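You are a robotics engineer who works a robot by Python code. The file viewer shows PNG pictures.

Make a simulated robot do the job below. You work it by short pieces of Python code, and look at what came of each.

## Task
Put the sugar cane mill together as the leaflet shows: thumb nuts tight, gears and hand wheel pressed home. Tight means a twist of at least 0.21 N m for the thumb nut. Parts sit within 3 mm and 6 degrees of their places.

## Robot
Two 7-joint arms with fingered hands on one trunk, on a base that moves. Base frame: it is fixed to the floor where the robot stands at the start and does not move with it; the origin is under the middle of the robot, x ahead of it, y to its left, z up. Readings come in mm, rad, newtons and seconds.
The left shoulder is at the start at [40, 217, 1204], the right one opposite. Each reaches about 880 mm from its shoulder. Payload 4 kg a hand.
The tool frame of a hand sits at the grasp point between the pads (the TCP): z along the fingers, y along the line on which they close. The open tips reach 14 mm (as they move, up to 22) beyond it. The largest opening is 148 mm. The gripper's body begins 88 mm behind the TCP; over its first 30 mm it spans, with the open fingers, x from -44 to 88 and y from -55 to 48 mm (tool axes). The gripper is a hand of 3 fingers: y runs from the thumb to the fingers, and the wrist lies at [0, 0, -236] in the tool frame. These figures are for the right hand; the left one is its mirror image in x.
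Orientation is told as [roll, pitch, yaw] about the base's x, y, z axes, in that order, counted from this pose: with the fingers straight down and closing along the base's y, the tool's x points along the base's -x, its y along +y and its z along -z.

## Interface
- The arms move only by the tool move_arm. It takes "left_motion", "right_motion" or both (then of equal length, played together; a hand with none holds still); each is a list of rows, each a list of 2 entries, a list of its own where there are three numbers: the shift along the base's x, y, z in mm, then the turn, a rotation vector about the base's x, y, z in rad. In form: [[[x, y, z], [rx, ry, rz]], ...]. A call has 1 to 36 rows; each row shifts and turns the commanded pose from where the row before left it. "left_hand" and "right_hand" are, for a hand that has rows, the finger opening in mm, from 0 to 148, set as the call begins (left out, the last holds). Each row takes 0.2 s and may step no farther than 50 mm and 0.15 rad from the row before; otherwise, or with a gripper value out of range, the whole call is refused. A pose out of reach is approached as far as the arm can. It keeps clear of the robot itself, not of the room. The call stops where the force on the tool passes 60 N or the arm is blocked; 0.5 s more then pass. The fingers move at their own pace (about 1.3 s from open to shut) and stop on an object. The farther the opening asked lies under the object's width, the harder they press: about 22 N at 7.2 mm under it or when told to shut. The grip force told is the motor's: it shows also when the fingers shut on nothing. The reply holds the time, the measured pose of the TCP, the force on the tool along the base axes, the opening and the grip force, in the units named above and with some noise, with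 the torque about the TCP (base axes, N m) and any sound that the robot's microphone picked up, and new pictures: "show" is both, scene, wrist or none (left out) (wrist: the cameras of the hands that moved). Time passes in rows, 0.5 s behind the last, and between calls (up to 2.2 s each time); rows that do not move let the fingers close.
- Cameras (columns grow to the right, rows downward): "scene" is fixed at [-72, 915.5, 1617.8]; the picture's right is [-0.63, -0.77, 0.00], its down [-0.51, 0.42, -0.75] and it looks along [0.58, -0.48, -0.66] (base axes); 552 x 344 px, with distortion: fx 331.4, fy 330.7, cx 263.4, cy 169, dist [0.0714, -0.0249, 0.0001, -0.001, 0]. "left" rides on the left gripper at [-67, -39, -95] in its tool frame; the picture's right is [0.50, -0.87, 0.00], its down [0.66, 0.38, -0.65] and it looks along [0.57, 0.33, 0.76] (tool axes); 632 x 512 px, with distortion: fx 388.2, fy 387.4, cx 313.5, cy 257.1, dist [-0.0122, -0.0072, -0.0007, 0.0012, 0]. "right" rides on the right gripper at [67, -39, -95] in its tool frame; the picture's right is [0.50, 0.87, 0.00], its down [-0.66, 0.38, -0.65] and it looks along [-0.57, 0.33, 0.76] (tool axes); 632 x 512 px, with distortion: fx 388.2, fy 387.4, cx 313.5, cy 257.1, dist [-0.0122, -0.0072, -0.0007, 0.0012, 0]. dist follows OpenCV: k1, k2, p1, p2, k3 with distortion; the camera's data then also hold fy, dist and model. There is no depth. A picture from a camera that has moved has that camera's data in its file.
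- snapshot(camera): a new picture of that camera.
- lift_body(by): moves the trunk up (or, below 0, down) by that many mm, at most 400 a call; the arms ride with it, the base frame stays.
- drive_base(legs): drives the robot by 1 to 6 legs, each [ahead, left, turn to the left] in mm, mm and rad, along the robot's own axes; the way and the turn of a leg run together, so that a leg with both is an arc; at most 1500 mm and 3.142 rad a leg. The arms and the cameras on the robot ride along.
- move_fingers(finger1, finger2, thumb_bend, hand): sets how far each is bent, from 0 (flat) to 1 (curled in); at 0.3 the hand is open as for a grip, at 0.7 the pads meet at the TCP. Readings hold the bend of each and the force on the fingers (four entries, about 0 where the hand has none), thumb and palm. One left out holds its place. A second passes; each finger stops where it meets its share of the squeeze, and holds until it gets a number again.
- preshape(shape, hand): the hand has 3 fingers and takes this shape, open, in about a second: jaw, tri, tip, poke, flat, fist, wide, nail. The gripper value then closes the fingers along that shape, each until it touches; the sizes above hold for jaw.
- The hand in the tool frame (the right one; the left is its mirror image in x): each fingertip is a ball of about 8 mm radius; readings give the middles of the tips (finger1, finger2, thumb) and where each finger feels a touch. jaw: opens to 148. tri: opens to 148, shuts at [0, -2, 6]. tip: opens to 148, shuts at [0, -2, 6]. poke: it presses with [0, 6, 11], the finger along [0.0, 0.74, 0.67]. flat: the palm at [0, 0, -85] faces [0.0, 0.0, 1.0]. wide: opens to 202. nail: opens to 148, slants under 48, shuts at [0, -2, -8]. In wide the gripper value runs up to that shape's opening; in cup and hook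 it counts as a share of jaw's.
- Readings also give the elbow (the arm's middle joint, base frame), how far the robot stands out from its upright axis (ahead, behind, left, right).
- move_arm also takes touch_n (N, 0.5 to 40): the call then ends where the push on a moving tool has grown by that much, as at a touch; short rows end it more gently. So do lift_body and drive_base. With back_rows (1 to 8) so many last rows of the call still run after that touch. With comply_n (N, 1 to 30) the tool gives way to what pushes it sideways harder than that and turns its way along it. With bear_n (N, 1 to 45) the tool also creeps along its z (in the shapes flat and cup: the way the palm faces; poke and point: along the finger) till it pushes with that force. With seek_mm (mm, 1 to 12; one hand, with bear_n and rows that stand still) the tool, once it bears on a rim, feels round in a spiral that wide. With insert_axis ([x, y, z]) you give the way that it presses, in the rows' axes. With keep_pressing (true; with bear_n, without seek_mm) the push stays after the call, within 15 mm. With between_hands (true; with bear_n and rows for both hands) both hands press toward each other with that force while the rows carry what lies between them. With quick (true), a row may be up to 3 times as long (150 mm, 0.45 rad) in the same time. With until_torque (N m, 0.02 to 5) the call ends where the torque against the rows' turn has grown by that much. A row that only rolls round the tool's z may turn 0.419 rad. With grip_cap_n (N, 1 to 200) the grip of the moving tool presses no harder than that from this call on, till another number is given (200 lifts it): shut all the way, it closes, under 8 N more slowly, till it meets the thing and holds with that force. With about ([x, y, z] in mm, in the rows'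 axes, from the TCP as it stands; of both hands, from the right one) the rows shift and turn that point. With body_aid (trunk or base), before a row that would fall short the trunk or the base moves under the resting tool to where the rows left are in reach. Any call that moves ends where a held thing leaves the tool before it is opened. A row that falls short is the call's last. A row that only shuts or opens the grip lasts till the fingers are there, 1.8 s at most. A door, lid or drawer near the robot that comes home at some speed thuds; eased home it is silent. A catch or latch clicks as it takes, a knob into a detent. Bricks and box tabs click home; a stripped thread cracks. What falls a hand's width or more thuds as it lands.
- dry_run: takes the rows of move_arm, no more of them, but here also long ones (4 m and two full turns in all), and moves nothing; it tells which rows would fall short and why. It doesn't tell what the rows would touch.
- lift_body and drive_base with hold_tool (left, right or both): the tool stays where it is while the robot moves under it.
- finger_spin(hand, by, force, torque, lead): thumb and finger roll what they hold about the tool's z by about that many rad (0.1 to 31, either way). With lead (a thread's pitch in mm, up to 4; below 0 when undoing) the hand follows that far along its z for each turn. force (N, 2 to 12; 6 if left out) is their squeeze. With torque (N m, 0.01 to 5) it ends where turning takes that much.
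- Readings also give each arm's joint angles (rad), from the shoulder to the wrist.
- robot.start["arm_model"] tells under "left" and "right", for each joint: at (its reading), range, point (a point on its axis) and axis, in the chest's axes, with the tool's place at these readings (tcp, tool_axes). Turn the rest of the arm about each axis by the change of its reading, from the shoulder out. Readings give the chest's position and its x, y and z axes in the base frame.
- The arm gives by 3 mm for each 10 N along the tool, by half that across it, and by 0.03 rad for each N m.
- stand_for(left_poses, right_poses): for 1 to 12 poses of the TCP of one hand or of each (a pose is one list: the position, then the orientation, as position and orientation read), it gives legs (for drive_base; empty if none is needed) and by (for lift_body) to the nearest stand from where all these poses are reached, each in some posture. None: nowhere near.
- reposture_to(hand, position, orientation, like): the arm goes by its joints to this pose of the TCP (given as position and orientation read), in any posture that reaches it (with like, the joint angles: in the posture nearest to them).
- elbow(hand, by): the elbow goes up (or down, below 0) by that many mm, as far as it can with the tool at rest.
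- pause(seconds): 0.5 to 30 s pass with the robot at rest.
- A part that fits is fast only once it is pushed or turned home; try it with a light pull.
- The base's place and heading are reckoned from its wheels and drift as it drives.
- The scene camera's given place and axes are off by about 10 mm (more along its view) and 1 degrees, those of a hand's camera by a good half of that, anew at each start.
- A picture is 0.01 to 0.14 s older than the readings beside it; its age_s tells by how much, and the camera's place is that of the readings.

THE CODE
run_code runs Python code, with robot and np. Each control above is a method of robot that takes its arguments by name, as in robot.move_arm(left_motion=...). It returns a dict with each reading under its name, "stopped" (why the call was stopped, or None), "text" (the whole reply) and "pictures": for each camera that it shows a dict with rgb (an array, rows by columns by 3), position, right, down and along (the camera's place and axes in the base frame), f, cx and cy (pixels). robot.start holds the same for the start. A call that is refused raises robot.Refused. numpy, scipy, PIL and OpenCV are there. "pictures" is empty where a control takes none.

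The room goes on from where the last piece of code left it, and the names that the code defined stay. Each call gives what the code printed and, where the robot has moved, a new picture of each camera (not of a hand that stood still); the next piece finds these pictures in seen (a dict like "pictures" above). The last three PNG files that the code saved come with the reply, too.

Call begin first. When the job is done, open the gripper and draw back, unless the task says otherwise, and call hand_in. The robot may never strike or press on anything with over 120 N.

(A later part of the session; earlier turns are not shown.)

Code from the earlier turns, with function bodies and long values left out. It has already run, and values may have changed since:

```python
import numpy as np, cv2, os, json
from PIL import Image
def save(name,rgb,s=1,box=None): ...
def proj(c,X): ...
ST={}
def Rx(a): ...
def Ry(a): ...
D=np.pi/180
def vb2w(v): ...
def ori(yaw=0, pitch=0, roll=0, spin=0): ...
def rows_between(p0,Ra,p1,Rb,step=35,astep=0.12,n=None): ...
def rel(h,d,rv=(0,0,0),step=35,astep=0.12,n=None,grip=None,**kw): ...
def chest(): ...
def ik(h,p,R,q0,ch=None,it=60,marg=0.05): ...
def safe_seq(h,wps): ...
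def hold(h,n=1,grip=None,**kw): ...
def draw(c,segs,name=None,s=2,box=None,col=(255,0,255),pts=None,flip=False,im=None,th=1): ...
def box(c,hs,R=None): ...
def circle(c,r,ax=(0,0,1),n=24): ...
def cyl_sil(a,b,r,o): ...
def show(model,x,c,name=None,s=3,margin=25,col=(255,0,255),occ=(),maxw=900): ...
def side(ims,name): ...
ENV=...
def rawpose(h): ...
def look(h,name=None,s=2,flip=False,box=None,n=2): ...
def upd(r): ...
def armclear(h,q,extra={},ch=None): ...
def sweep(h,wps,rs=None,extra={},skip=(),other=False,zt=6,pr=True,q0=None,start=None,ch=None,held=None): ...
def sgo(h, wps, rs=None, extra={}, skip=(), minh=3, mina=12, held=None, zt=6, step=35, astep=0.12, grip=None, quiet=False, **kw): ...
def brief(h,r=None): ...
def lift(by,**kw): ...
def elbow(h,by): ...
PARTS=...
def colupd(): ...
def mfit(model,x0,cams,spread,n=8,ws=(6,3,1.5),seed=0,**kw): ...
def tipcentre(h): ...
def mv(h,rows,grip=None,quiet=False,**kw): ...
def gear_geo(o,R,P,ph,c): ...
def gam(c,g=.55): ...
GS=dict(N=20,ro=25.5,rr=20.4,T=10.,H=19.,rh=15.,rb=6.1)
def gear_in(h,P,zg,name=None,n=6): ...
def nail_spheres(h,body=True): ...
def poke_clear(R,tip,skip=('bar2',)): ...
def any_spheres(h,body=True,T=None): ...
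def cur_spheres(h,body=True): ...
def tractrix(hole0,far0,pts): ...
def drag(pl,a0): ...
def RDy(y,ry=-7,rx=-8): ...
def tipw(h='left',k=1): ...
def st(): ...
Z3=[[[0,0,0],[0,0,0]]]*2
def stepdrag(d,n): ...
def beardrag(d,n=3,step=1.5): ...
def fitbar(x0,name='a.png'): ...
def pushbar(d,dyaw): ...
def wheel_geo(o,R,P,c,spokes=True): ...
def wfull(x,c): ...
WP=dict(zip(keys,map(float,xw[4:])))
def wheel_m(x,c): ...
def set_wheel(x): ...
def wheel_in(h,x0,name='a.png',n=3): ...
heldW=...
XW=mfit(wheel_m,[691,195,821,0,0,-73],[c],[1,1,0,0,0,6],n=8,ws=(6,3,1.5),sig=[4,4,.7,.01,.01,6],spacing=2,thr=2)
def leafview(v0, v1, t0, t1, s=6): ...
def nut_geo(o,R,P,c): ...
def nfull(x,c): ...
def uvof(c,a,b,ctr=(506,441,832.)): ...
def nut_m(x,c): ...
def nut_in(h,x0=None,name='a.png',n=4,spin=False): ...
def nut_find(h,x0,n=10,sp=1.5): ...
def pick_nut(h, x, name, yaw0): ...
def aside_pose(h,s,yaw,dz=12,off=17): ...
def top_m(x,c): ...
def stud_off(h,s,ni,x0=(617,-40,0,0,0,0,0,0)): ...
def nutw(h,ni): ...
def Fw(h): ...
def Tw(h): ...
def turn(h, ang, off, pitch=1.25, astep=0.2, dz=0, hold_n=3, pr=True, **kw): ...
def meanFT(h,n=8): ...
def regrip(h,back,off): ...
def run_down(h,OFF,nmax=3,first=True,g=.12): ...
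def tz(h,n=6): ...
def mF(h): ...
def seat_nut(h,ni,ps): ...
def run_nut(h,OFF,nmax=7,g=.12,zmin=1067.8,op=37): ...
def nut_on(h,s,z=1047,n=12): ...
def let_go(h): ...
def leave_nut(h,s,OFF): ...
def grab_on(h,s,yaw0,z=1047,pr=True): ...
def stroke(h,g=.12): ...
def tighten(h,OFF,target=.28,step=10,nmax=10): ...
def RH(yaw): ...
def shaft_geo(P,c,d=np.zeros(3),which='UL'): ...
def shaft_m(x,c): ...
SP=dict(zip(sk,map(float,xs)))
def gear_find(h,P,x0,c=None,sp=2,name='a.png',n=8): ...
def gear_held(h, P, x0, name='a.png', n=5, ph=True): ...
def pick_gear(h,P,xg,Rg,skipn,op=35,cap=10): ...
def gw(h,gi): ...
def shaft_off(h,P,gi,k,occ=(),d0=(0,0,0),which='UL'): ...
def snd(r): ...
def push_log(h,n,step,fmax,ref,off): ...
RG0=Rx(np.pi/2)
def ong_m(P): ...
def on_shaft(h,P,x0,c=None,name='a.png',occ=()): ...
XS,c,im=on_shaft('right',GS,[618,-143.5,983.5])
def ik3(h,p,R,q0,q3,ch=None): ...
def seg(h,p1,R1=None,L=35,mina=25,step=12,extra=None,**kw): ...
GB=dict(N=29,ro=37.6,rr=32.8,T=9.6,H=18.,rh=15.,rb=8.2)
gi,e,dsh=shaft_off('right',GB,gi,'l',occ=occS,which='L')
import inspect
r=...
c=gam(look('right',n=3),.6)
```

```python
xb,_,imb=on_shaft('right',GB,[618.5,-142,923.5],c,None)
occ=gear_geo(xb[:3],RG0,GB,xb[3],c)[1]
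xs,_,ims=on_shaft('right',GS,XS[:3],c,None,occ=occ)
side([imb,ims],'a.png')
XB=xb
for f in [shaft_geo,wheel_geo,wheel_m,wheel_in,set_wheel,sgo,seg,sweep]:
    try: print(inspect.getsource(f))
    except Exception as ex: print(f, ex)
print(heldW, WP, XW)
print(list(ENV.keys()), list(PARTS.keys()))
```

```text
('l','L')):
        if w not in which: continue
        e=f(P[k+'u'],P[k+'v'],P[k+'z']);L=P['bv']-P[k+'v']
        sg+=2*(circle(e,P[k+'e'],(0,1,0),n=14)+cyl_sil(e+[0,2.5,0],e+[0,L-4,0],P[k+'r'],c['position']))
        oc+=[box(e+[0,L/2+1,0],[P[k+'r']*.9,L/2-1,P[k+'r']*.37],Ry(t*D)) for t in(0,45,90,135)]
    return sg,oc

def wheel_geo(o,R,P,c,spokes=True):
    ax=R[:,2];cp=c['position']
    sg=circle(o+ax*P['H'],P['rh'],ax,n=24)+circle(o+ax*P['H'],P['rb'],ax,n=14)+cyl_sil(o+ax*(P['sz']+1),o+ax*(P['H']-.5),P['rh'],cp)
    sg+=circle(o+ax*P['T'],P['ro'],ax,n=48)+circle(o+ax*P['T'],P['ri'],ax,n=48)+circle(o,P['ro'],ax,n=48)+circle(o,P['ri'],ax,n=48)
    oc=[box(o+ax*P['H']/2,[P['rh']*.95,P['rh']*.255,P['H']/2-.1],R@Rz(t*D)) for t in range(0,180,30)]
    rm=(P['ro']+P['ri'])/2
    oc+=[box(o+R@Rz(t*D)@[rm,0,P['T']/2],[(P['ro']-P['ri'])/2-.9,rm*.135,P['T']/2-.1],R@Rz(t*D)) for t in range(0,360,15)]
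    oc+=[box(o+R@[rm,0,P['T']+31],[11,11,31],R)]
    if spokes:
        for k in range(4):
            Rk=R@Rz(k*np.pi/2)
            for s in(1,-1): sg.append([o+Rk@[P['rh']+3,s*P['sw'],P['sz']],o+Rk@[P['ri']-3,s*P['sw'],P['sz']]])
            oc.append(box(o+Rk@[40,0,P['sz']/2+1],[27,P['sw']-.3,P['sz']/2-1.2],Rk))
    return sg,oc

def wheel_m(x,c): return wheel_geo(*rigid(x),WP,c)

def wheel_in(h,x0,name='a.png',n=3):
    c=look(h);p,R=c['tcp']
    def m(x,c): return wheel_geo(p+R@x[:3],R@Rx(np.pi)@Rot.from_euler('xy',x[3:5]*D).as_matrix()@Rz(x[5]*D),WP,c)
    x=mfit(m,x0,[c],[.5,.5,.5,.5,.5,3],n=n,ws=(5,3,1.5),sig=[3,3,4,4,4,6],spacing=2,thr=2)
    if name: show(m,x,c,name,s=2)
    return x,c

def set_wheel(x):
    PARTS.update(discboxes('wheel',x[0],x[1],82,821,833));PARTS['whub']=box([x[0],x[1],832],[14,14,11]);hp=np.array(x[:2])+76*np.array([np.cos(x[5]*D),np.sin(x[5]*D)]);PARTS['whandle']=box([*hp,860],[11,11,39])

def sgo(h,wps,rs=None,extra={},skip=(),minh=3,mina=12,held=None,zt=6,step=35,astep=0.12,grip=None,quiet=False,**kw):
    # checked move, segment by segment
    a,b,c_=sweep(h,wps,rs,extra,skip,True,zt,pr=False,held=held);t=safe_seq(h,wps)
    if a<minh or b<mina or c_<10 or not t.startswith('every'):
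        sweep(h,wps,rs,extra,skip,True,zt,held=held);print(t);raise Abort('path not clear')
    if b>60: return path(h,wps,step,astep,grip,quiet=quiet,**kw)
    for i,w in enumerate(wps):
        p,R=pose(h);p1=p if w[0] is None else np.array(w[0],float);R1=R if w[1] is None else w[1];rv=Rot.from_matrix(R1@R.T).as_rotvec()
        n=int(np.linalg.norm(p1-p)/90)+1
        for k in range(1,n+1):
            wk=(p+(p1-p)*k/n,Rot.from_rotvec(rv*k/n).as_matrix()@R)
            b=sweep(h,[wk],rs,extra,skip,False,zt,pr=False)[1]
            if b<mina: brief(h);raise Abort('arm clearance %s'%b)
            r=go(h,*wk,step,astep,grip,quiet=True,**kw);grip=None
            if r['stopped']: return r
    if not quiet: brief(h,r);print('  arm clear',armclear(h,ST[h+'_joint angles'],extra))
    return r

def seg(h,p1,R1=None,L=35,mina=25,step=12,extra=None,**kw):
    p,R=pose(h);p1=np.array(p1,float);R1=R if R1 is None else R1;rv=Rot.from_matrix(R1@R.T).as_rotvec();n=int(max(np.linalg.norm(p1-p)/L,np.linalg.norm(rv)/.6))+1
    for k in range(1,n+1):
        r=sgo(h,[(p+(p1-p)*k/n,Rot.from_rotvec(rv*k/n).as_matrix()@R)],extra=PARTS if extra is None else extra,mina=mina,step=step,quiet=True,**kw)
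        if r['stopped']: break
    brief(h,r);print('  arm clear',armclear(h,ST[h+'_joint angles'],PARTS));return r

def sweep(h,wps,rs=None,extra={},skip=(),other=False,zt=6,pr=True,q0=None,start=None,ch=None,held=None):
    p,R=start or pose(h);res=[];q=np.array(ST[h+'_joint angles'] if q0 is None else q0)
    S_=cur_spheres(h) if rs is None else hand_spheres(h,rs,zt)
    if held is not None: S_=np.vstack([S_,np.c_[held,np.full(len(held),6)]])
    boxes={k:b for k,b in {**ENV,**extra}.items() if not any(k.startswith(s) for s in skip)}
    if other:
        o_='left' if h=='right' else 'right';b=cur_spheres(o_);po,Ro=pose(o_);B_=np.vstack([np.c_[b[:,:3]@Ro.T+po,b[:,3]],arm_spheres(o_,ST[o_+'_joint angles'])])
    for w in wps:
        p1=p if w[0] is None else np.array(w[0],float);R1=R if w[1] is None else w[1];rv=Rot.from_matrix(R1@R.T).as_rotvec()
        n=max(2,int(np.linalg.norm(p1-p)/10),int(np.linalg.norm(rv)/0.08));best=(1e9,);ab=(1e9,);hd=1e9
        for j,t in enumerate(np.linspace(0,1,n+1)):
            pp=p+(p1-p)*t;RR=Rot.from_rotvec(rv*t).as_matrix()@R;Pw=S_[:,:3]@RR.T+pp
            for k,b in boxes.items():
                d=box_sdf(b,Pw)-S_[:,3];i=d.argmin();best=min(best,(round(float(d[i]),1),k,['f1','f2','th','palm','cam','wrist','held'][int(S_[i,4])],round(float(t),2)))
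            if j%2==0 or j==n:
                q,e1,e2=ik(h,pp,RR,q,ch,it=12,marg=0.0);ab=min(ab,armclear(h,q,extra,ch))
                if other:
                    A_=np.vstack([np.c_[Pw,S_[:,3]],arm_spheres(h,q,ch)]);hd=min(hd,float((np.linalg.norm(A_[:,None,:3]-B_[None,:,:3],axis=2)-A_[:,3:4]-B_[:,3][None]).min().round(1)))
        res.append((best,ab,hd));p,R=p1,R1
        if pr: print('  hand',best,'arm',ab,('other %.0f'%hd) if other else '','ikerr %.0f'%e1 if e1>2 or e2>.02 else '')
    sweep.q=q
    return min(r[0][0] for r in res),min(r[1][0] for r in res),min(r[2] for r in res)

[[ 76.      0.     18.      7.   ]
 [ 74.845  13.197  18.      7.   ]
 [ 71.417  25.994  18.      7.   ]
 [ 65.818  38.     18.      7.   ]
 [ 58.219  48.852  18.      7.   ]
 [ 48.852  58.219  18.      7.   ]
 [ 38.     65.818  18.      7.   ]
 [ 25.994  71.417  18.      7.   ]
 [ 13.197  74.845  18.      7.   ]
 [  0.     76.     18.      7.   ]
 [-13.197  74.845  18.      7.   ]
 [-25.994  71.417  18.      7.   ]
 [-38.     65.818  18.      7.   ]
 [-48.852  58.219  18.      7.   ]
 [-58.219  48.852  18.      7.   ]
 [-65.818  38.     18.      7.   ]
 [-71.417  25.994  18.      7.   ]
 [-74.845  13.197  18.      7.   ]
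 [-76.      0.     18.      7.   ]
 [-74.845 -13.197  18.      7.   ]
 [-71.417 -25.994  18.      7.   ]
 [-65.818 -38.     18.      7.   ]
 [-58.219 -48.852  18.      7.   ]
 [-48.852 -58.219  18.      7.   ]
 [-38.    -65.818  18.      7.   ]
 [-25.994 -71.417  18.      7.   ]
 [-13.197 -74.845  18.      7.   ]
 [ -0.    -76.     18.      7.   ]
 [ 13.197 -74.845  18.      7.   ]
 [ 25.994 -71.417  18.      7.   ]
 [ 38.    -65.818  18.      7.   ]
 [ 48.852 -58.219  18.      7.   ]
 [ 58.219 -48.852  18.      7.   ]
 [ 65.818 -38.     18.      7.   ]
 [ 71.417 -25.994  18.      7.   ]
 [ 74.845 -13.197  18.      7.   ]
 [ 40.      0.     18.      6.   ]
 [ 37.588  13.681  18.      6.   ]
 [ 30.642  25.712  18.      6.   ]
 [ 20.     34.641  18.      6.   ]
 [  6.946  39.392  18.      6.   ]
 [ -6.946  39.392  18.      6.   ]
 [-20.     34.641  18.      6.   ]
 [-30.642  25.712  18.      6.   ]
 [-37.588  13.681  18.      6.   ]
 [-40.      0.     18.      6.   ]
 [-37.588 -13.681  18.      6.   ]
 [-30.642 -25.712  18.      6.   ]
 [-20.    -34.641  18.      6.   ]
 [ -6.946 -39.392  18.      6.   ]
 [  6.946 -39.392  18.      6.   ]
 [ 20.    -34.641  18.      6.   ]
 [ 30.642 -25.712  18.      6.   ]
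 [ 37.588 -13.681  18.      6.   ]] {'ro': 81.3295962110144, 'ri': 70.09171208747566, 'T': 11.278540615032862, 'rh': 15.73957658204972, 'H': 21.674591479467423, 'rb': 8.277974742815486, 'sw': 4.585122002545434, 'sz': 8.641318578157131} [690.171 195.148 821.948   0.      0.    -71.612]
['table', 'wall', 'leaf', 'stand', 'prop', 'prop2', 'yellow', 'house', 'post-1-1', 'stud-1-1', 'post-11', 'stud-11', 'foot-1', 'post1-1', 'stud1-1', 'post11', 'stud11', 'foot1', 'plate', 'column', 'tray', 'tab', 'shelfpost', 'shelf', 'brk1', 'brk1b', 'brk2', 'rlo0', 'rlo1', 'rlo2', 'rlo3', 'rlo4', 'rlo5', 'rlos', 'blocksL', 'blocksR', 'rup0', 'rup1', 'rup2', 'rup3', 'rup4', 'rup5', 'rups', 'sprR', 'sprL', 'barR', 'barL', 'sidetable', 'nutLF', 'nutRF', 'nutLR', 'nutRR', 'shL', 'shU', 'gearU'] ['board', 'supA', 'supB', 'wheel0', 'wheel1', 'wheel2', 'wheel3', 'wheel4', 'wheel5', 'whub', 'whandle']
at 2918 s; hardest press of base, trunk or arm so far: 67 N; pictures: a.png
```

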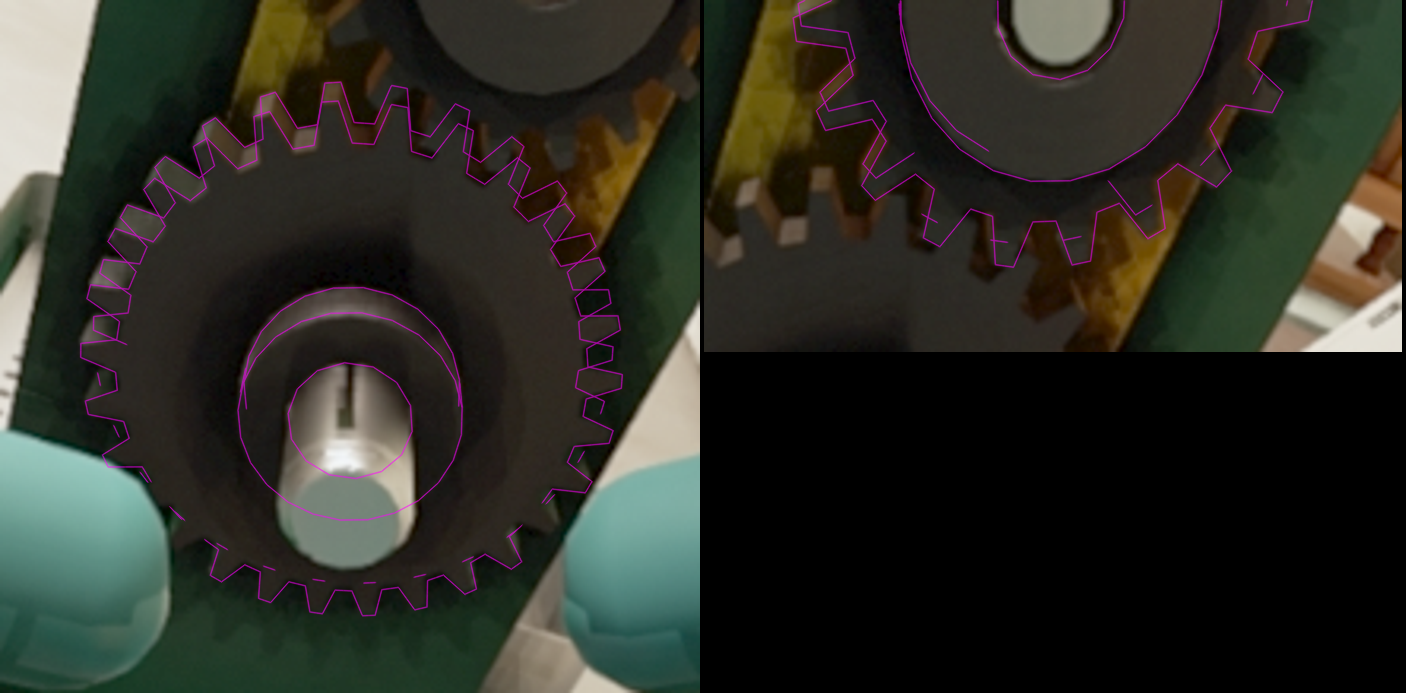

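```python
print(xb,xs)
m=lambda x,c:shaft_geo(SP,c,np.array(x[:3]),'L')
def endm(x,c):
    e_=np.array(x[:3]);return 2*(circle(e_,SP['le'],(0,1,0),n=14)+cyl_sil(e_+[0,2.5,0],e_+[0,20,0],SP['lr'],c['position'])),[]
d=mfit(endm,[618.5,-187,923.5],[c],[1,2,1],n=8,ws=(6,3,1.5),sig=[3,4,3],spacing=1,thr=2)
show(endm,d,c,'a.png',s=6,margin=30)
print(ST['right_joint angles'],ST['right_elbow'],ST['chest'] if 'chest' in ST else [k for k in ST])
```

```text
[ 617.168 -140.647  922.628   -0.99 ] [ 616.507 -144.067  982.233    0.179]
  249 [ 616.33 -189.72  925.54] [(122, 0.24)]
  248 [ 616.35 -189.61  925.48] [(124, 0.25)]
  244 [ 616.32 -189.77  925.57] [(122, 0.25)]
[1.297, 1.147, -2.054, 1.065, -0.511, 2.089, 1.887] [522.3, -202.4, 1096.8] ['stopped', 't', 'left_position', 'left_orientation', 'left_force', 'left_torque', 'left_finger_gap', 'left_grip_force', 'left_shape', 'left_bend', 'left_finger forces', 'left_fingertips', 'left_joint angles', 'left_elbow', 'right_position', 'right_orientation', 'right_force', 'right_torque', 'right_finger_gap', 'right_grip_force', 'right_shape', 'right_bend', 'right_finger forces', 'right_fingertips', 'right_joint angles', 'right_elbow', 'trunk travel left (down, up)', 'robot x, y, heading', 'stands out', 'chest position', 'chest axes', 'arm_model', "right joints allow a turn about the tool's z of", 'taken', "left joints allow a turn about the tool's z of", 'left hand out of reach, approached as far as the arm can', 'left_mean force', 'right_mean force', 'stopped in row 6 (left hand)', 'stopped in row 6 (right hand)', 'stopped in row 24 (right hand)', 'stopped in row 5 (right hand)', 'the right forearm leant on something, up to 68 N', 'hardest press of base, trunk or arm so far', 'stops so far', 'stopped in row 2 (right hand)', 'the right forearm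 leant on something, up to 31 N', 'the right forearm leant on something, up to 33 N', 'the right forearm leant on something, up to 23 N', 'the right forearm leant on something, up to 26 N', 'stopped in row 19 (right hand)', 'stopped in row 4 (right hand)', 'the right forearm leant on something, up to 10 N', 'stopped in row 7 (right hand)', 'stopped in row 16 (right hand)', 'stopped in row 16 (left hand)', 'stopped in row 17 (left hand)', 'stopped in row 13 (left hand)', 'stopped in row 9 (left hand)', 'stopped in row 10 (left hand)', 'stopped in row 3 (left hand)', 'stopped in row 15 (left hand)', 'stopped in row 5 (left hand)', 'stopped in row 7 (left hand)', 'stopped in row 12 (left hand)', 'stopped in row 14 (left hand)', 'stopped in row 11 (left hand)', 'stopped in row 18 (left hand)', 'stopped in row 20 (left hand)', 'stopped in row 23 (left hand)', 'stopped in row 8 (left hand)', 'stopped in row 24 (left hand)', 'stopped in row 26 (left hand)', 'stopped in row 21 (right hand)', 'stopped in row 8 (right hand)', 'stopped in row 15 (right hand)', 'heard']
at 2918 s; hardest press of base, trunk or arm so far: 67 N; pictures: a.png
```

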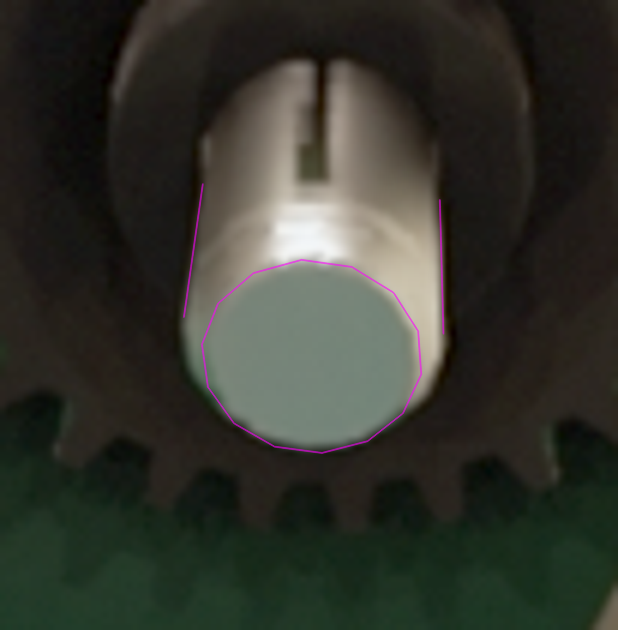

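```python
print(ENV['gearU'],ENV['shL'])
ENV['gearL']=box([618,-147,923.5],[38,6,38]);ENV['gearLh']=box([618,-152,923.5],[15,9,15])
h='right'
wps=[([619,-250,940],RH(-99)),([610,-290,1020],Rx(45*D)@ori(-60)),([600,-300,1080],ori(-20))]
print(sweep(h,wps,extra=PARTS,other=True));print(safe_seq(h,wps))
print(robot.start['arm_model']['right'])
```

```text
(array([ 617.6, -152. ,  982.5]), array([25.5, 10. , 25.5]), array([[1., 0., 0.],
       [0., 1., 0.],
       [0., 0., 1.]])) (array([ 618.6, -165. ,  924.3]), array([ 8., 24.,  8.]), array([[1., 0., 0.],
       [0., 1., 0.],
       [0., 0., 1.]]))
  hand (28.3, 'shL', 'f2', 0.0) arm (40.9, 'table', 22) other 507 
  hand (52.8, 'table', 'f2', 0.0) arm (57.0, 'table', 22) other 507 
  hand (106.4, 'gearU', 'f1', 0.0) arm (233.2, 'nutRF', 22) other 509 
(28.3, 40.9, 506.6)
every row is in reach
{'at': [2.3075, 0.2056, -1.44426, 1.75894, -1.50151, 2.05931, 2.52043], 'range': [[-1.15192, 2.96706], [-0.40143, 2.56563], [-2.56563, 2.56563], [0.03491, 2.51327], [-2.86234, 2.86234], [-2.86234, 2.86234], [-3.00197, 3.00197]], 'point': [[35.8, -148.4, 0.7], [35.8, -218.6, 0.6], [115.0, -241.1, 72.9], [301.7, -264.4, 248.6], [317.0, -176.8, 278.6], [303.4, 10.6, 298.2], [303.7, 10.7, 243.2]], 'axis': [[0.0, -1.0, -0.0017], [0.6744, 0.0012, -0.7383], [0.7228, -0.2053, 0.6599], [-0.6881, -0.1248, 0.7148], [-0.072, 0.992, 0.104], [-0.701, 0.506, -0.5025], [0.0052, 0.0026, -1.0]], 'slides': [False, False, False, False, False, False, False], 'tcp': [304.6, 11.2, 62.5], 'tool_axes': [[-1.0, 0.0011, -0.0052], [0.001, 1.0, 0.0026], [0.0052, 0.0026, -1.0]]}
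at 2918 s; hardest press of base, trunk or arm so far: 67 N; pictures: scene
```

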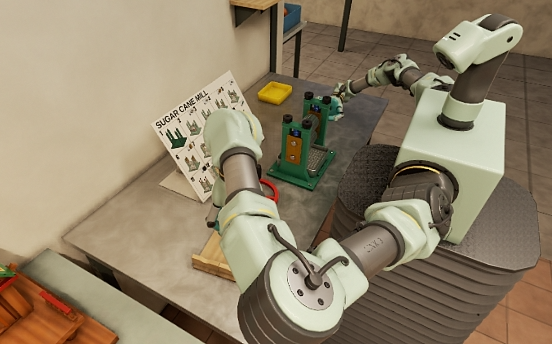

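```python
c0,C0=chest();chH=(c0+[0,0,80],C0)
q0=np.array([1.9,0.3,-2.3,1.0,0,1.6,1.5])
for yaw in (-56.6,-26.6,0,33,63,93,123,183):
    out=[]
    for q3 in(-2.45,-2.3,-2.0):
        best=None
        for q7 in(-2.5,-1,1,2.5):
            for q5,q6 in((-1,1.6),(1,1.6),(-2,2),(0,1)):
                qq=q0.copy();qq[6]=q7;qq[4]=q5;qq[5]=q6
                q,er,mg=ik3('right',[690,195,845],ori(yaw),qq,q3,chH)
                if er<.01 and q[5]>0 and (best is None or mg>best[1]): best=(q,mg)
        if best: out.append((q3,best[0].round(2).tolist(),round(best[1],2),armclear('right',best[0],{},chH)))
    print(yaw);[print('   ',o) for o in out]
qn=np.array(ST['right_joint angles'])
for yaw in(-99,-75,-60,-45):
    q,e1,e2=ik('right',[618,-185,923.5],RH(yaw),qn);print(yaw,q.round(2),e1,armclear('right',q,PARTS))
```

```text
-56.6
    (-2.45, [1.73, -0.17, -2.45, 1.34, -1.31, 0.9, -2.74], np.float64(0.12), (57.9, 'nutLR', 16))
    (-2.3, [1.66, -0.09, -2.3, 1.34, -1.54, 1.04, -2.71], np.float64(0.27), (46.3, 'nutLR', 15))
    (-2.0, [1.49, 0.01, -2.0, 1.34, -1.92, 1.34, -2.76], np.float64(0.24), (18.7, 'nutLR', 14))
-26.6
    (-2.45, [1.73, -0.17, -2.45, 1.34, -1.31, 0.9, 3.02], np.float64(-0.02), (57.9, 'nutLR', 16))
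    (-2.3, [1.66, -0.09, -2.3, 1.34, -1.54, 1.04, 3.04], np.float64(-0.04), (46.3, 'nutLR', 15))
    (-2.0, [1.49, 0.01, -2.0, 1.34, -1.92, 1.34, 2.99], np.float64(0.01), (18.7, 'nutLR', 14))
0
    (-2.45, [1.73, -0.17, -2.45, 1.34, -1.31, 0.9, 2.55], np.float64(0.12), (57.9, 'nutLR', 16))
    (-2.3, [1.66, -0.09, -2.3, 1.34, -1.54, 1.04, 2.58], np.float64(0.27), (46.3, 'nutLR', 15))
    (-2.0, [1.49, 0.01, -2.0, 1.34, -1.92, 1.34, 2.53], np.float64(0.41), (18.7, 'nutLR', 14))
33
    (-2.45, [1.73, -0.17, -2.45, 1.34, -1.31, 0.9, 1.98], np.float64(0.12), (58.0, 'nutLR', 16))
    (-2.3, [1.66, -0.09, -2.3, 1.34, -1.54, 1.04, 2.0], np.float64(0.27), (46.3, 'nutLR', 15))
    (-2.0, [1.49, 0.01, -2.0, 1.34, -1.92, 1.34, 1.96], np.float64(0.41), (18.7, 'nutLR', 14))
63
    (-2.45, [1.73, -0.17, -2.45, 1.34, -1.31, 0.9, 1.45], np.float64(0.12), (58.0, 'nutLR', 16))
    (-2.3, [1.66, -0.09, -2.3, 1.34, -1.54, 1.04, 1.48], np.float64(0.27), (46.3, 'nutLR', 15))
    (-2.0, [1.49, 0.01, -2.0, 1.34, -1.92, 1.34, 1.43], np.float64(0.41), (18.7, 'nutLR', 14))
93
    (-2.45, [1.73, -0.17, -2.45, 1.34, -1.31, 0.9, 0.93], np.float64(0.12), (58.0, 'nutLR', 16))
    (-2.3, [1.66, -0.09, -2.3, 1.34, -1.54, 1.04, 0.96], np.float64(0.27), (46.3, 'nutLR', 15))
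    (-2.0, [1.49, 0.01, -2.0, 1.34, -1.92, 1.34, 0.91], np.float64(0.41), (18.7, 'nutLR', 14))
123
    (-2.45, [1.73, -0.17, -2.45, 1.34, -1.31, 0.9, 0.41], np.float64(0.12), (58.0, 'nutLR', 16))
    (-2.3, [1.66, -0.09, -2.3, 1.34, -1.54, 1.04, 0.43], np.float64(0.27), (46.3, 'nutLR', 15))
    (-2.0, [1.49, 0.01, -2.0, 1.34, -1.92, 1.34, 0.39], np.float64(0.41), (18.8, 'nutLR', 14))
183
    (-2.45, [1.73, -0.17, -2.45, 1.34, -1.31, 0.9, -0.64], np.float64(0.12), (58.0, 'nutLR', 16))
    (-2.3, [1.66, -0.09, -2.3, 1.34, -1.54, 1.04, -0.61], np.float64(0.27), (46.3, 'nutLR', 15))
    (-2.0, [1.49, 0.01, -2.0, 1.34, -1.92, 1.34, -0.66], np.float64(0.41), (18.7, 'nutLR', 14))
-99 [ 1.32  1.16 -2.06  1.19 -0.43  1.92  1.97] 0.022344307650866906 (40.5, 'table', 22)
-75 [ 1.26  1.17 -1.97  1.19 -0.46  1.91  1.59] 0.05571227279287207 (40.5, 'table', 22)
-60 [ 1.23  1.17 -1.91  1.19 -0.48  1.9   1.35] 0.23322917398738757 (40.7, 'table', 22)
-45 [ 1.19  1.18 -1.85  1.19 -0.5   1.9   1.11] 0.022481406795545986 (40.5, 'table', 22)
at 2918 s; hardest press of base, trunk or arm so far: 67 N; pictures: none, as the robot has not moved
```

```python
r=sgo('right',[([619,-250,940],RH(-99)),([610,-290,1020],Rx(45*D)@ori(-60)),([600,-300,1080],ori(-20))],extra=PARTS,step=20)
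wps=[([520,-230,1040],ori(-30)),([515,-175,1000],Ry(-15*D)@ori(-30))]
print(sweep('right',wps,extra=PARTS,other=True));print(safe_seq('right',wps))
```

```text
r t=2924 p=[ 600.2 -300.  1080.1] o=[  0.1  -0.2 -19.8] F=[0.  0.5 0.3] T=[-0.02  0.02 -0.01] gap=41.1 gf=0.1 ff=[0.1 0.1 0.1 0. ] q=[ 2.33  1.27 -2.01  1.79 -2.12  2.27  1.6 ]
  arm clear (237.4, 'nutRF', 22)
  hand (74.4, 'gearU', 'f2', 1.0) arm (170.1, 'nutRF', 22) other 510 
  hand (26.2, 'nutRF', 'f2', 1.0) arm (134.8, 'nutRF', 22) other 514 ikerr 13
(26.2, 134.8, 510.0)
right hand would fall short: row 2 (row 2: joint 4 at its end (1 is at the shoulder); short by 13.0 mm and 0.052 rad; the last pose is in reach with the trunk moved by -50.0 mm; with body_aid the robot looks for a place from which the rows are in reach)
at 2924 s; hardest press of base, trunk or arm so far: 67 N; pictures: scene, right
```

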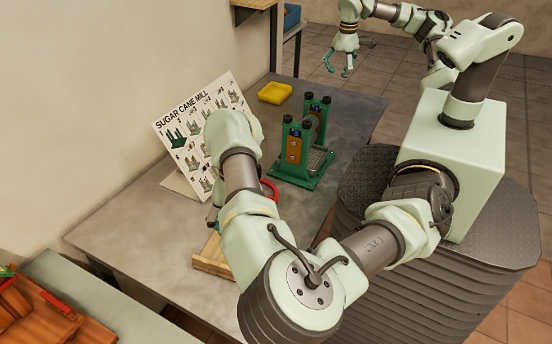

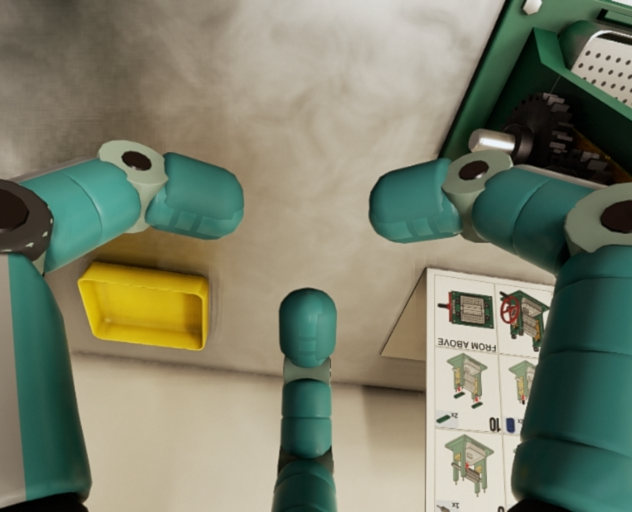

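```python
r=sgo('right',[([530,-230,1060],ori(-30)),([520,-165,1030],ori(-30))],extra=PARTS,step=20)
c=gam(look('right',n=3),.6)
P_=proj(c,np.array([[618,-150,950]]))[0];print(P_)
save('a.png',c['rgb'][::-1,::-1],2)
im=draw(c,[],None,4,(P_[0]-110,P_[1]-110,P_[0]+110,P_[1]+110));Image.fromarray(im[::-1,::-1]).save('b.png')
```

```text
r t=2927 p=[ 519.8 -164.8 1030. ] o=[ -0.1  -0.1 -29.8] F=[0.4 0.7 0.7] T=[-0.    0.02 -0.01] gap=41.1 gf=0.1 ff=[0.  0.1 0.  0.1] q=[ 2.15  1.23 -1.82  2.35 -1.91  2.03  2.53]
[331.949 278.443]
at 2927 s; hardest press of base, trunk or arm so far: 67 N; pictures: scene, right, a.png, b.png
```

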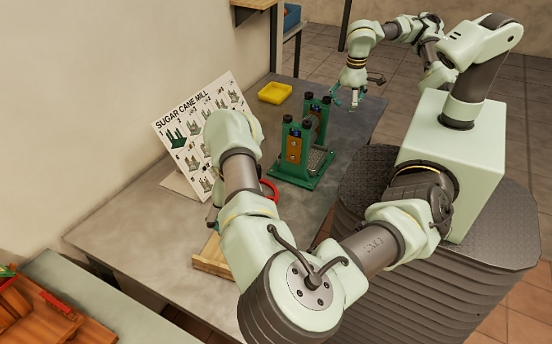

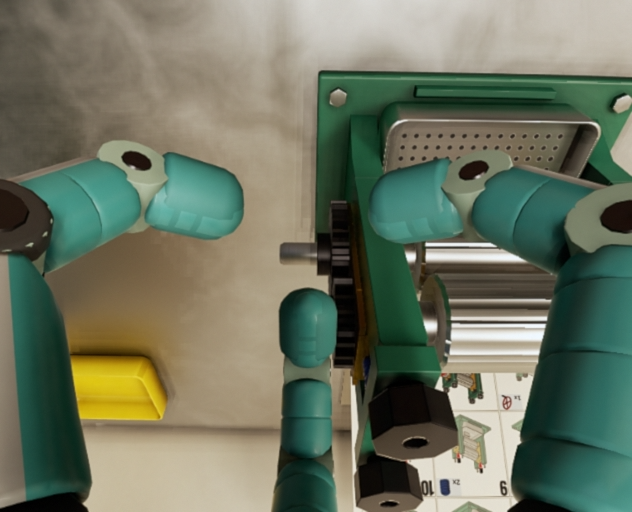

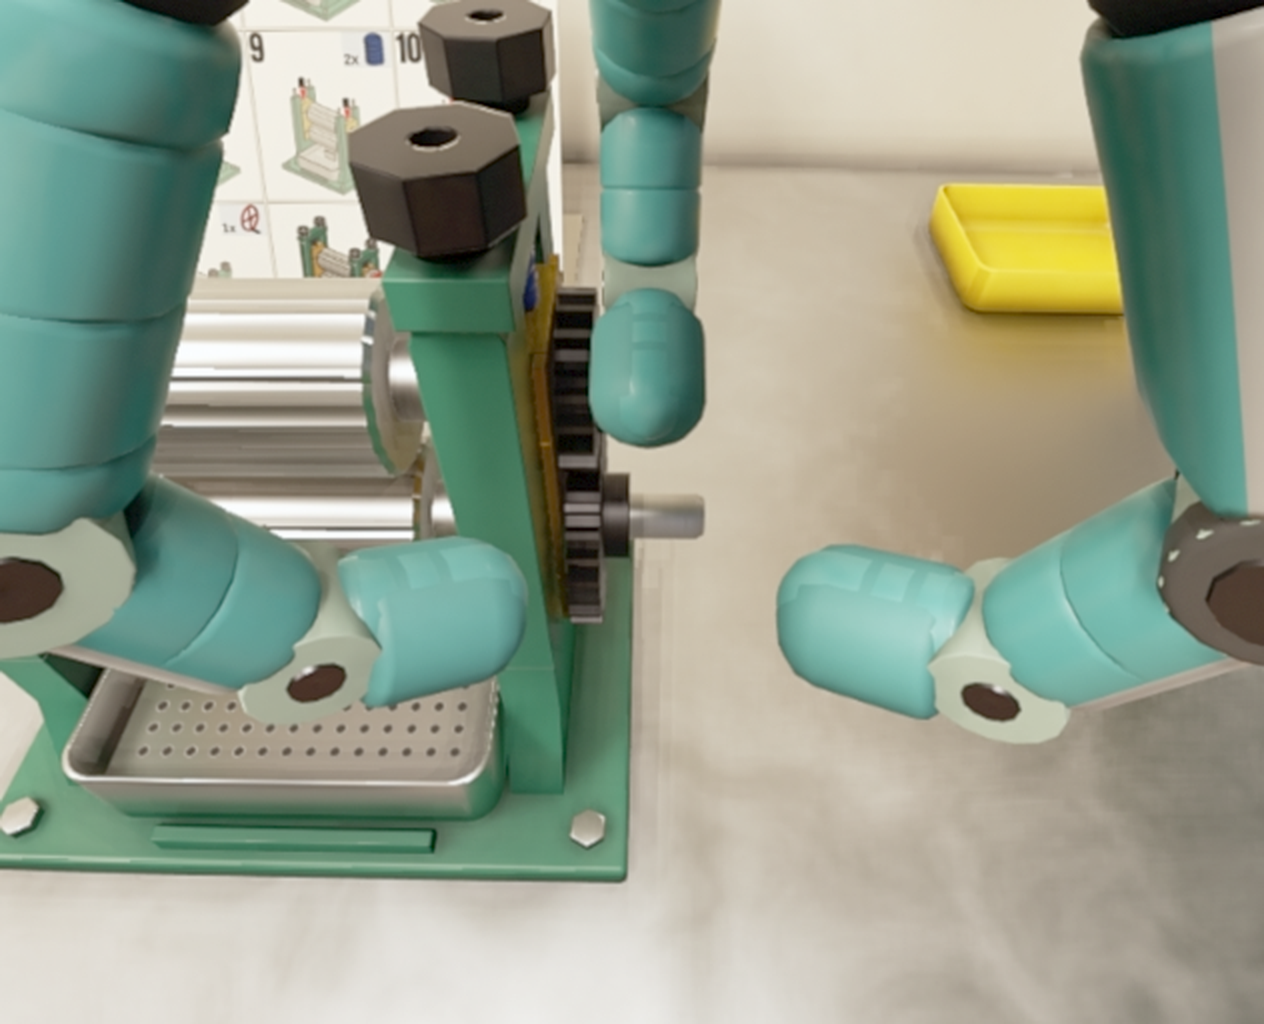

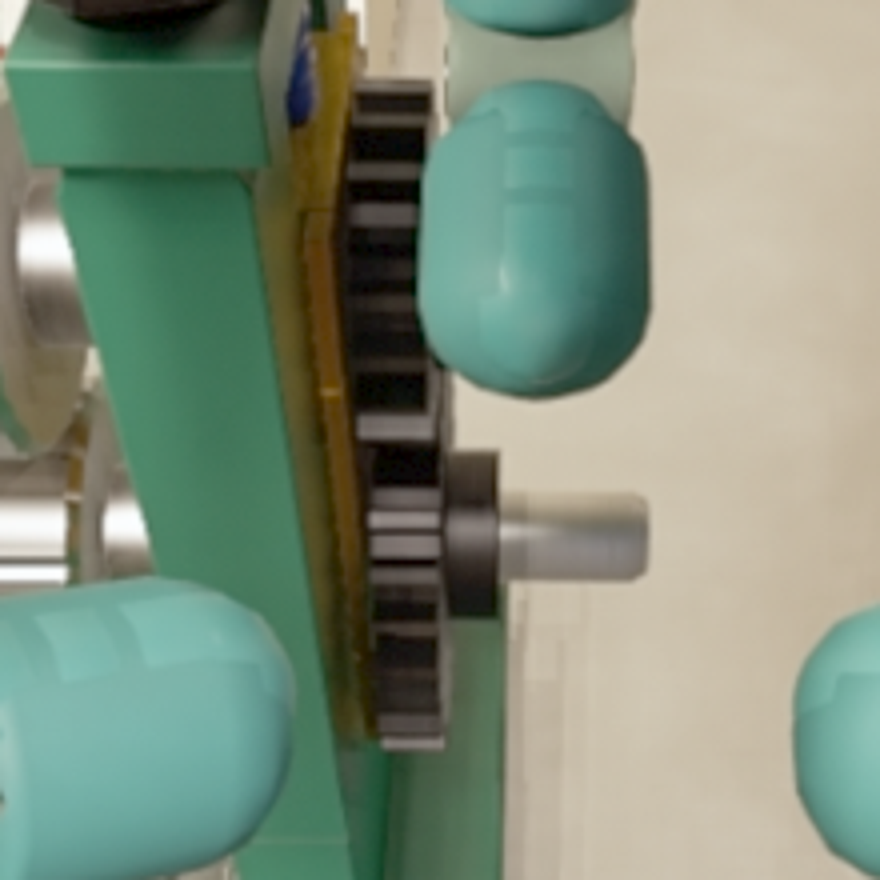

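```python
cEdge=c
lift(80);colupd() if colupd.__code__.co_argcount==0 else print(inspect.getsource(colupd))
r=upd(robot.preshape(shape='jaw',hand='right'));r=hold('right',4,44,quiet=True);brief('right',r);brief('left')
wps=[([530,-120,1170],ori(20)),([545,-60,1200],ori(70)),([530,60,1170],ori(130))]
print(sweep('right',wps,extra=PARTS,other=True));print(safe_seq('right',wps))
```

```text
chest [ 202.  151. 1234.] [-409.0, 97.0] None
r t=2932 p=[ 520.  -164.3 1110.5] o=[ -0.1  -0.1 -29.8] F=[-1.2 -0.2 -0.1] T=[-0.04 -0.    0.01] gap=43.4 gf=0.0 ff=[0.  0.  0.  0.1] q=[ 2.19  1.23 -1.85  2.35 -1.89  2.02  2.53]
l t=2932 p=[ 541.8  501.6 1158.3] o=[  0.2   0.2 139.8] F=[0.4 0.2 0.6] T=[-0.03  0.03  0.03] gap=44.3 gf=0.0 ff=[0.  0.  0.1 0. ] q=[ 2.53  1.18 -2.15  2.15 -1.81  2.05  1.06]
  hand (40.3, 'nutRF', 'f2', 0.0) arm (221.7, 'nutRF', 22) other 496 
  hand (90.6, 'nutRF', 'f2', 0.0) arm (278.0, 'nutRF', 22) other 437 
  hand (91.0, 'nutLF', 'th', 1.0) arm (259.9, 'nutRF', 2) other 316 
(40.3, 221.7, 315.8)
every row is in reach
at 2932 s; hardest press of base, trunk or arm so far: 67 N; pictures: scene, right, left
```

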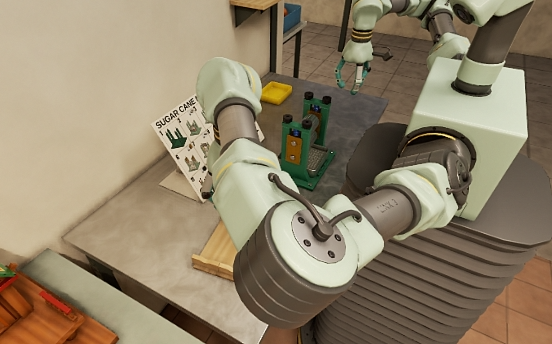

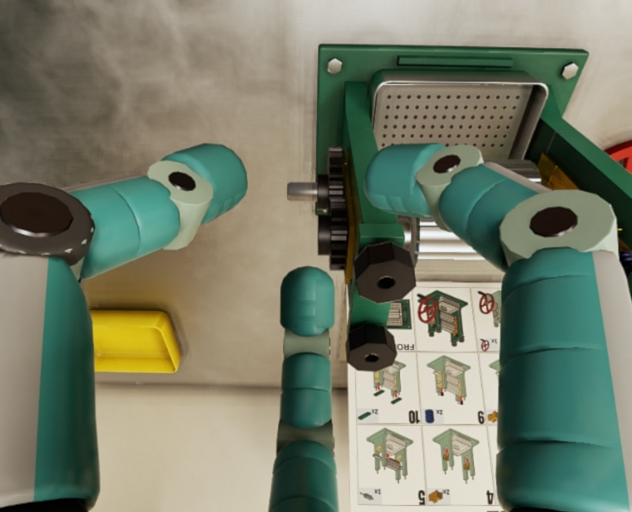

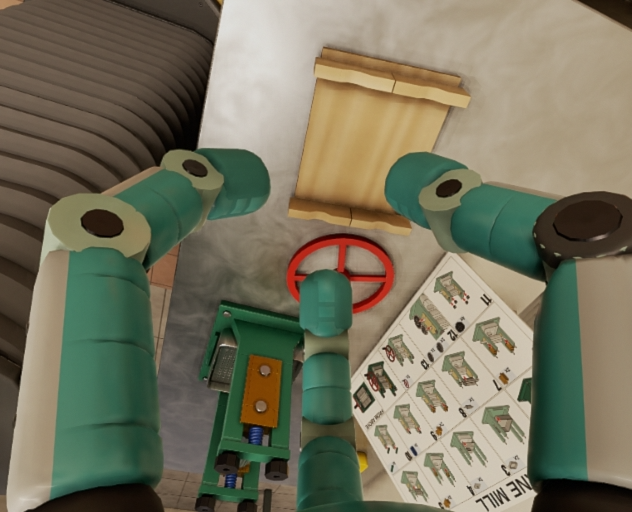

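```python
r=sgo('right',wps,extra=PARTS,step=30)
elbow('right',200)
wps=[([580,130,1150],ori(190)),([640,180,1120],ori(250)),([685,195,1060],ori(303))]
print(sweep('right',wps,extra=PARTS,other=True));print(safe_seq('right',wps));print(sweep.q.round(2))
```

```text
r t=2938 p=[ 530.3   61.4 1169.6] o=[ -0.1  -0.1 129.5] F=[ 0.6 -0.2  1.2] T=[ 0.03  0.01 -0.02] gap=43.5 gf=0.0 ff=[0.  0.  0.  0.1] q=[ 2.15  0.52 -1.63  2.2  -1.58  1.77  0.4 ]
r t=2940 p=[ 530.3   61.4 1169.6] o=[  0.   -0.1 129.6] F=[-0.1 -0.1 -0.1] T=[-0.   -0.01  0.02] gap=43.5 gf=0.1 ff=[0.  0.1 0.  0. ] q=[ 2.83  0.16 -2.51  2.2  -0.68  0.95 -0.06]
   ['right hand out of reach, approached as far as the arm can: row 1']
  elbow [ 375. -102. 1580.]
  hand (78.1, 'nutLF', 'f1', 0.54) arm (263.4, 'nutLF', 22) other 247 
  hand (80.8, 'nutLF', 'f2', 0.46) arm (249.8, 'nutLR', 22) other 174 
  hand (84.5, 'nutLR', 'f2', 0.27) arm (203.6, 'nutLR', 22) other 171 
(78.1, 203.6, 171.3)
every row is in reach
[ 2.07 -0.01 -2.15  1.47 -1.32  1.33 -2.9 ]
at 2940 s; hardest press of base, trunk or arm so far: 67 N; pictures: scene, right
```

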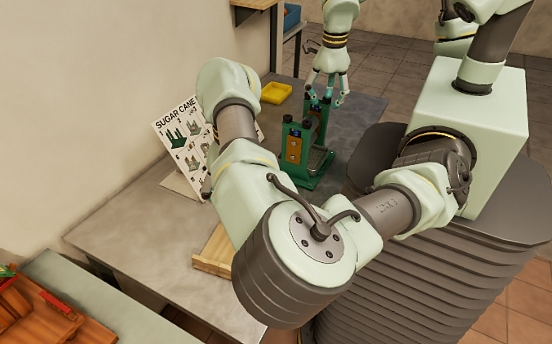

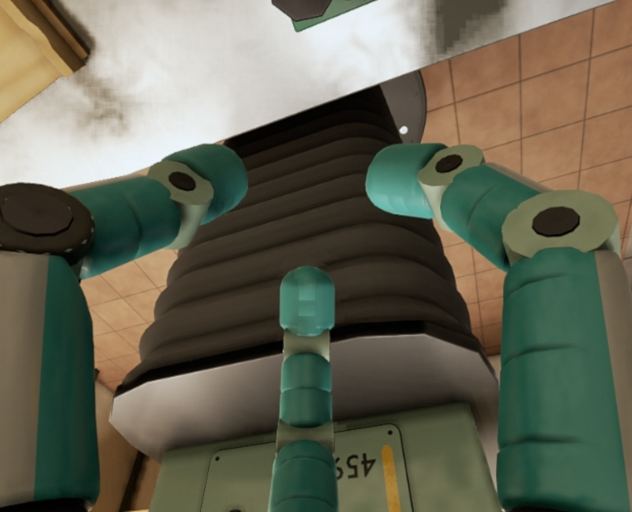

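```python
r=sgo('right',[([580,130,1150],ori(190)),([640,180,1120],ori(250)),([680,195,1020],ori(280))],extra=PARTS,step=30)
r=seg('right',[690,195,950],ori(290),L=35)
c=look('right',n=2)
xw=mfit(wheel_m,XW,[c],[1,1,.5,.01,.01,2],n=4,ws=(8,4,1.5),sig=[6,6,3,.01,.01,6],spacing=2,thr=2)
show(wheel_m,xw,c,'a.png',s=2)
```

```text
r t=2946 p=[ 680.2  194.  1019.9] o=[ -0.3  -0.  -79.9] F=[-0.4  1.3 -1. ] T=[-0.03 -0.03 -0.05] gap=43.5 gf=0.1 ff=[0. 0. 0. 0.] q=[ 1.99  0.02 -2.12  1.54 -1.43  1.29 -2.4 ]
r t=2949 p=[689.6 195.  950. ] o=[ -0.3  -0.2 -69.9] F=[-0.   0.4  0. ] T=[ 0.01 -0.02 -0.01] gap=43.5 gf=0.1 ff=[0.  0.1 0.  0.1] q=[ 1.86 -0.02 -2.17  1.49 -1.51  1.21 -2.52]
  arm clear (120.6, 'nutLR', 22)
  958 [692.18 195.12 821.27  -0.01  -0.01 -71.31] [(508, 0.28)]
  953 [692.15 195.13 821.29   0.     0.   -71.25] [(505, 0.28)]
  953 [692.15 195.13 821.29   0.    -0.01 -71.25] [(505, 0.28)]
at 2949 s; hardest press of base, trunk or arm so far: 67 N; pictures: scene, right, a.png
```

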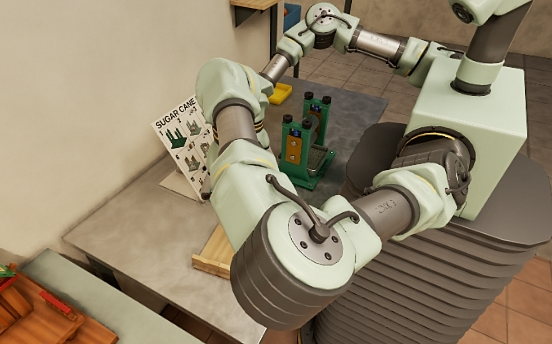

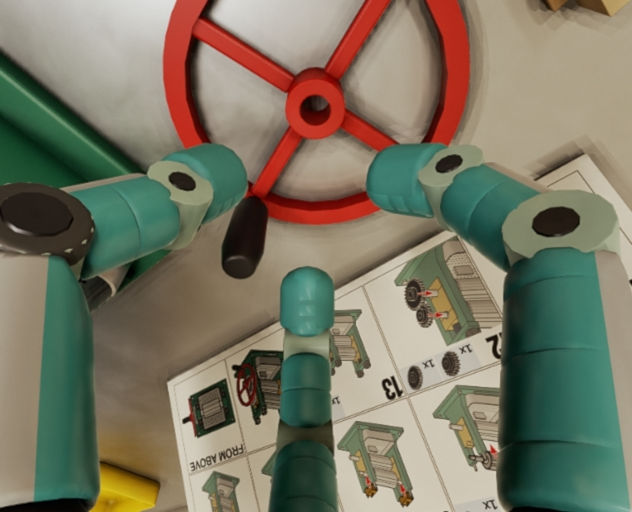

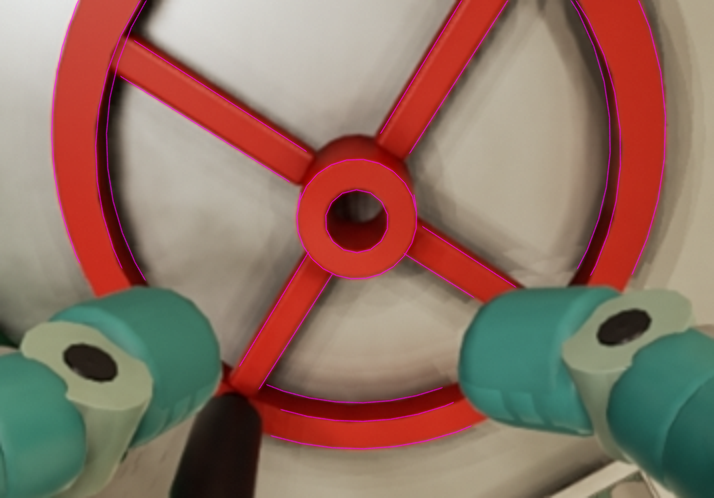

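```python
XW=xw; set_wheel(XW); print(np.array(ST['right_fingertips']))
yawW=XW[5]+15
r=seg('right',[XW[0],XW[1],915],ori(yawW),L=35)
elbow('right',25)
print(sweep('right',[([XW[0],XW[1],846],None)],extra={k:v for k,v in PARTS.items() if not k.startswith('wheel')},other=True),sweep.q.round(2))
```

```text
[[ 26.2  15.2   6.2]
 [-26.7  15.3   5.6]
 [ -0.6 -29.8   6.9]]
r t=2950 p=[692.  195.1 914.9] o=[ -0.1   0.2 -56. ] F=[1.1 1.  0.4] T=[-0.    0.02 -0.01] gap=43.5 gf=0.0 ff=[0.  0.1 0.  0.1] q=[ 1.78 -0.02 -2.2   1.45 -1.55  1.16 -2.74]
  arm clear (93.7, 'nutLR', 17)
r t=2952 p=[692.  195.1 914.9] o=[ -0.2   0.2 -56. ] F=[-0.4  0.7  0.4] T=[ 0.01 -0.    0.  ] gap=43.5 gf=0.0 ff=[0. 0. 0. 0.] q=[ 1.86 -0.08 -2.33  1.45 -1.36  1.02 -2.76]
  elbow [ 589.  -11. 1318.]
  hand (2.7, 'whub', 'th', 1.0) arm (54.1, 'nutLR', 16) other 220 
(2.7, 54.1, 220.3) [ 1.7  -0.13 -2.38  1.33 -1.4   0.96 -2.75]
at 2952 s; hardest press of base, trunk or arm so far: 67 N; pictures: scene, right
```

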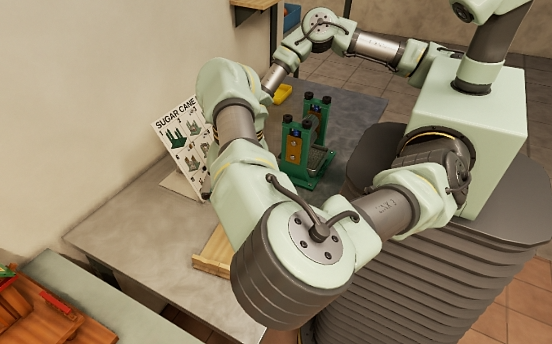

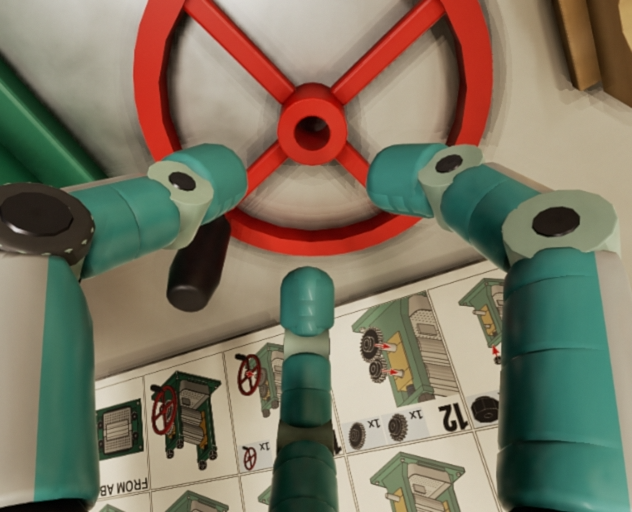

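```python
r=seg('right',[XW[0],XW[1],866],ori(yawW),L=25,step=8,touch_n=4)
c=look('right',n=2)
xw=mfit(wheel_m,XW,[c],[1,1,.5,.01,.01,2],n=3,ws=(8,4,1.5),sig=[6,6,3,.01,.01,6],spacing=2,thr=2)
show(wheel_m,xw,c,'a.png',s=2);p,R=c['tcp'];print(p,tipcentre('right'),R.T@(xw[:3]-p))
```

```text
r t=2954 p=[692.1 195.  866. ] o=[  0.1   0.1 -56.5] F=[-0.1  0.2 -0.1] T=[-0.01  0.02  0.  ] gap=43.5 gf=0.1 ff=[0.  0.  0.  0.1] q=[ 1.7  -0.05 -2.25  1.4  -1.58  1.08 -2.7 ]
  arm clear (61.4, 'nutLR', 16)
  924 [691.47 196.3  821.25  -0.01  -0.01 -71.11] [(536, 0.33)]
  924 [691.47 196.3  821.25  -0.02  -0.01 -71.11] [(536, 0.33)]
  922 [691.47 196.3  821.24  -0.01  -0.01 -71.1 ] [(535, 0.33)]
[691.87  194.969 866.176] [-0.278  0.489] [ 1.263  0.313 44.934]
at 2954 s; hardest press of base, trunk or arm so far: 67 N; pictures: scene, right, a.png
```

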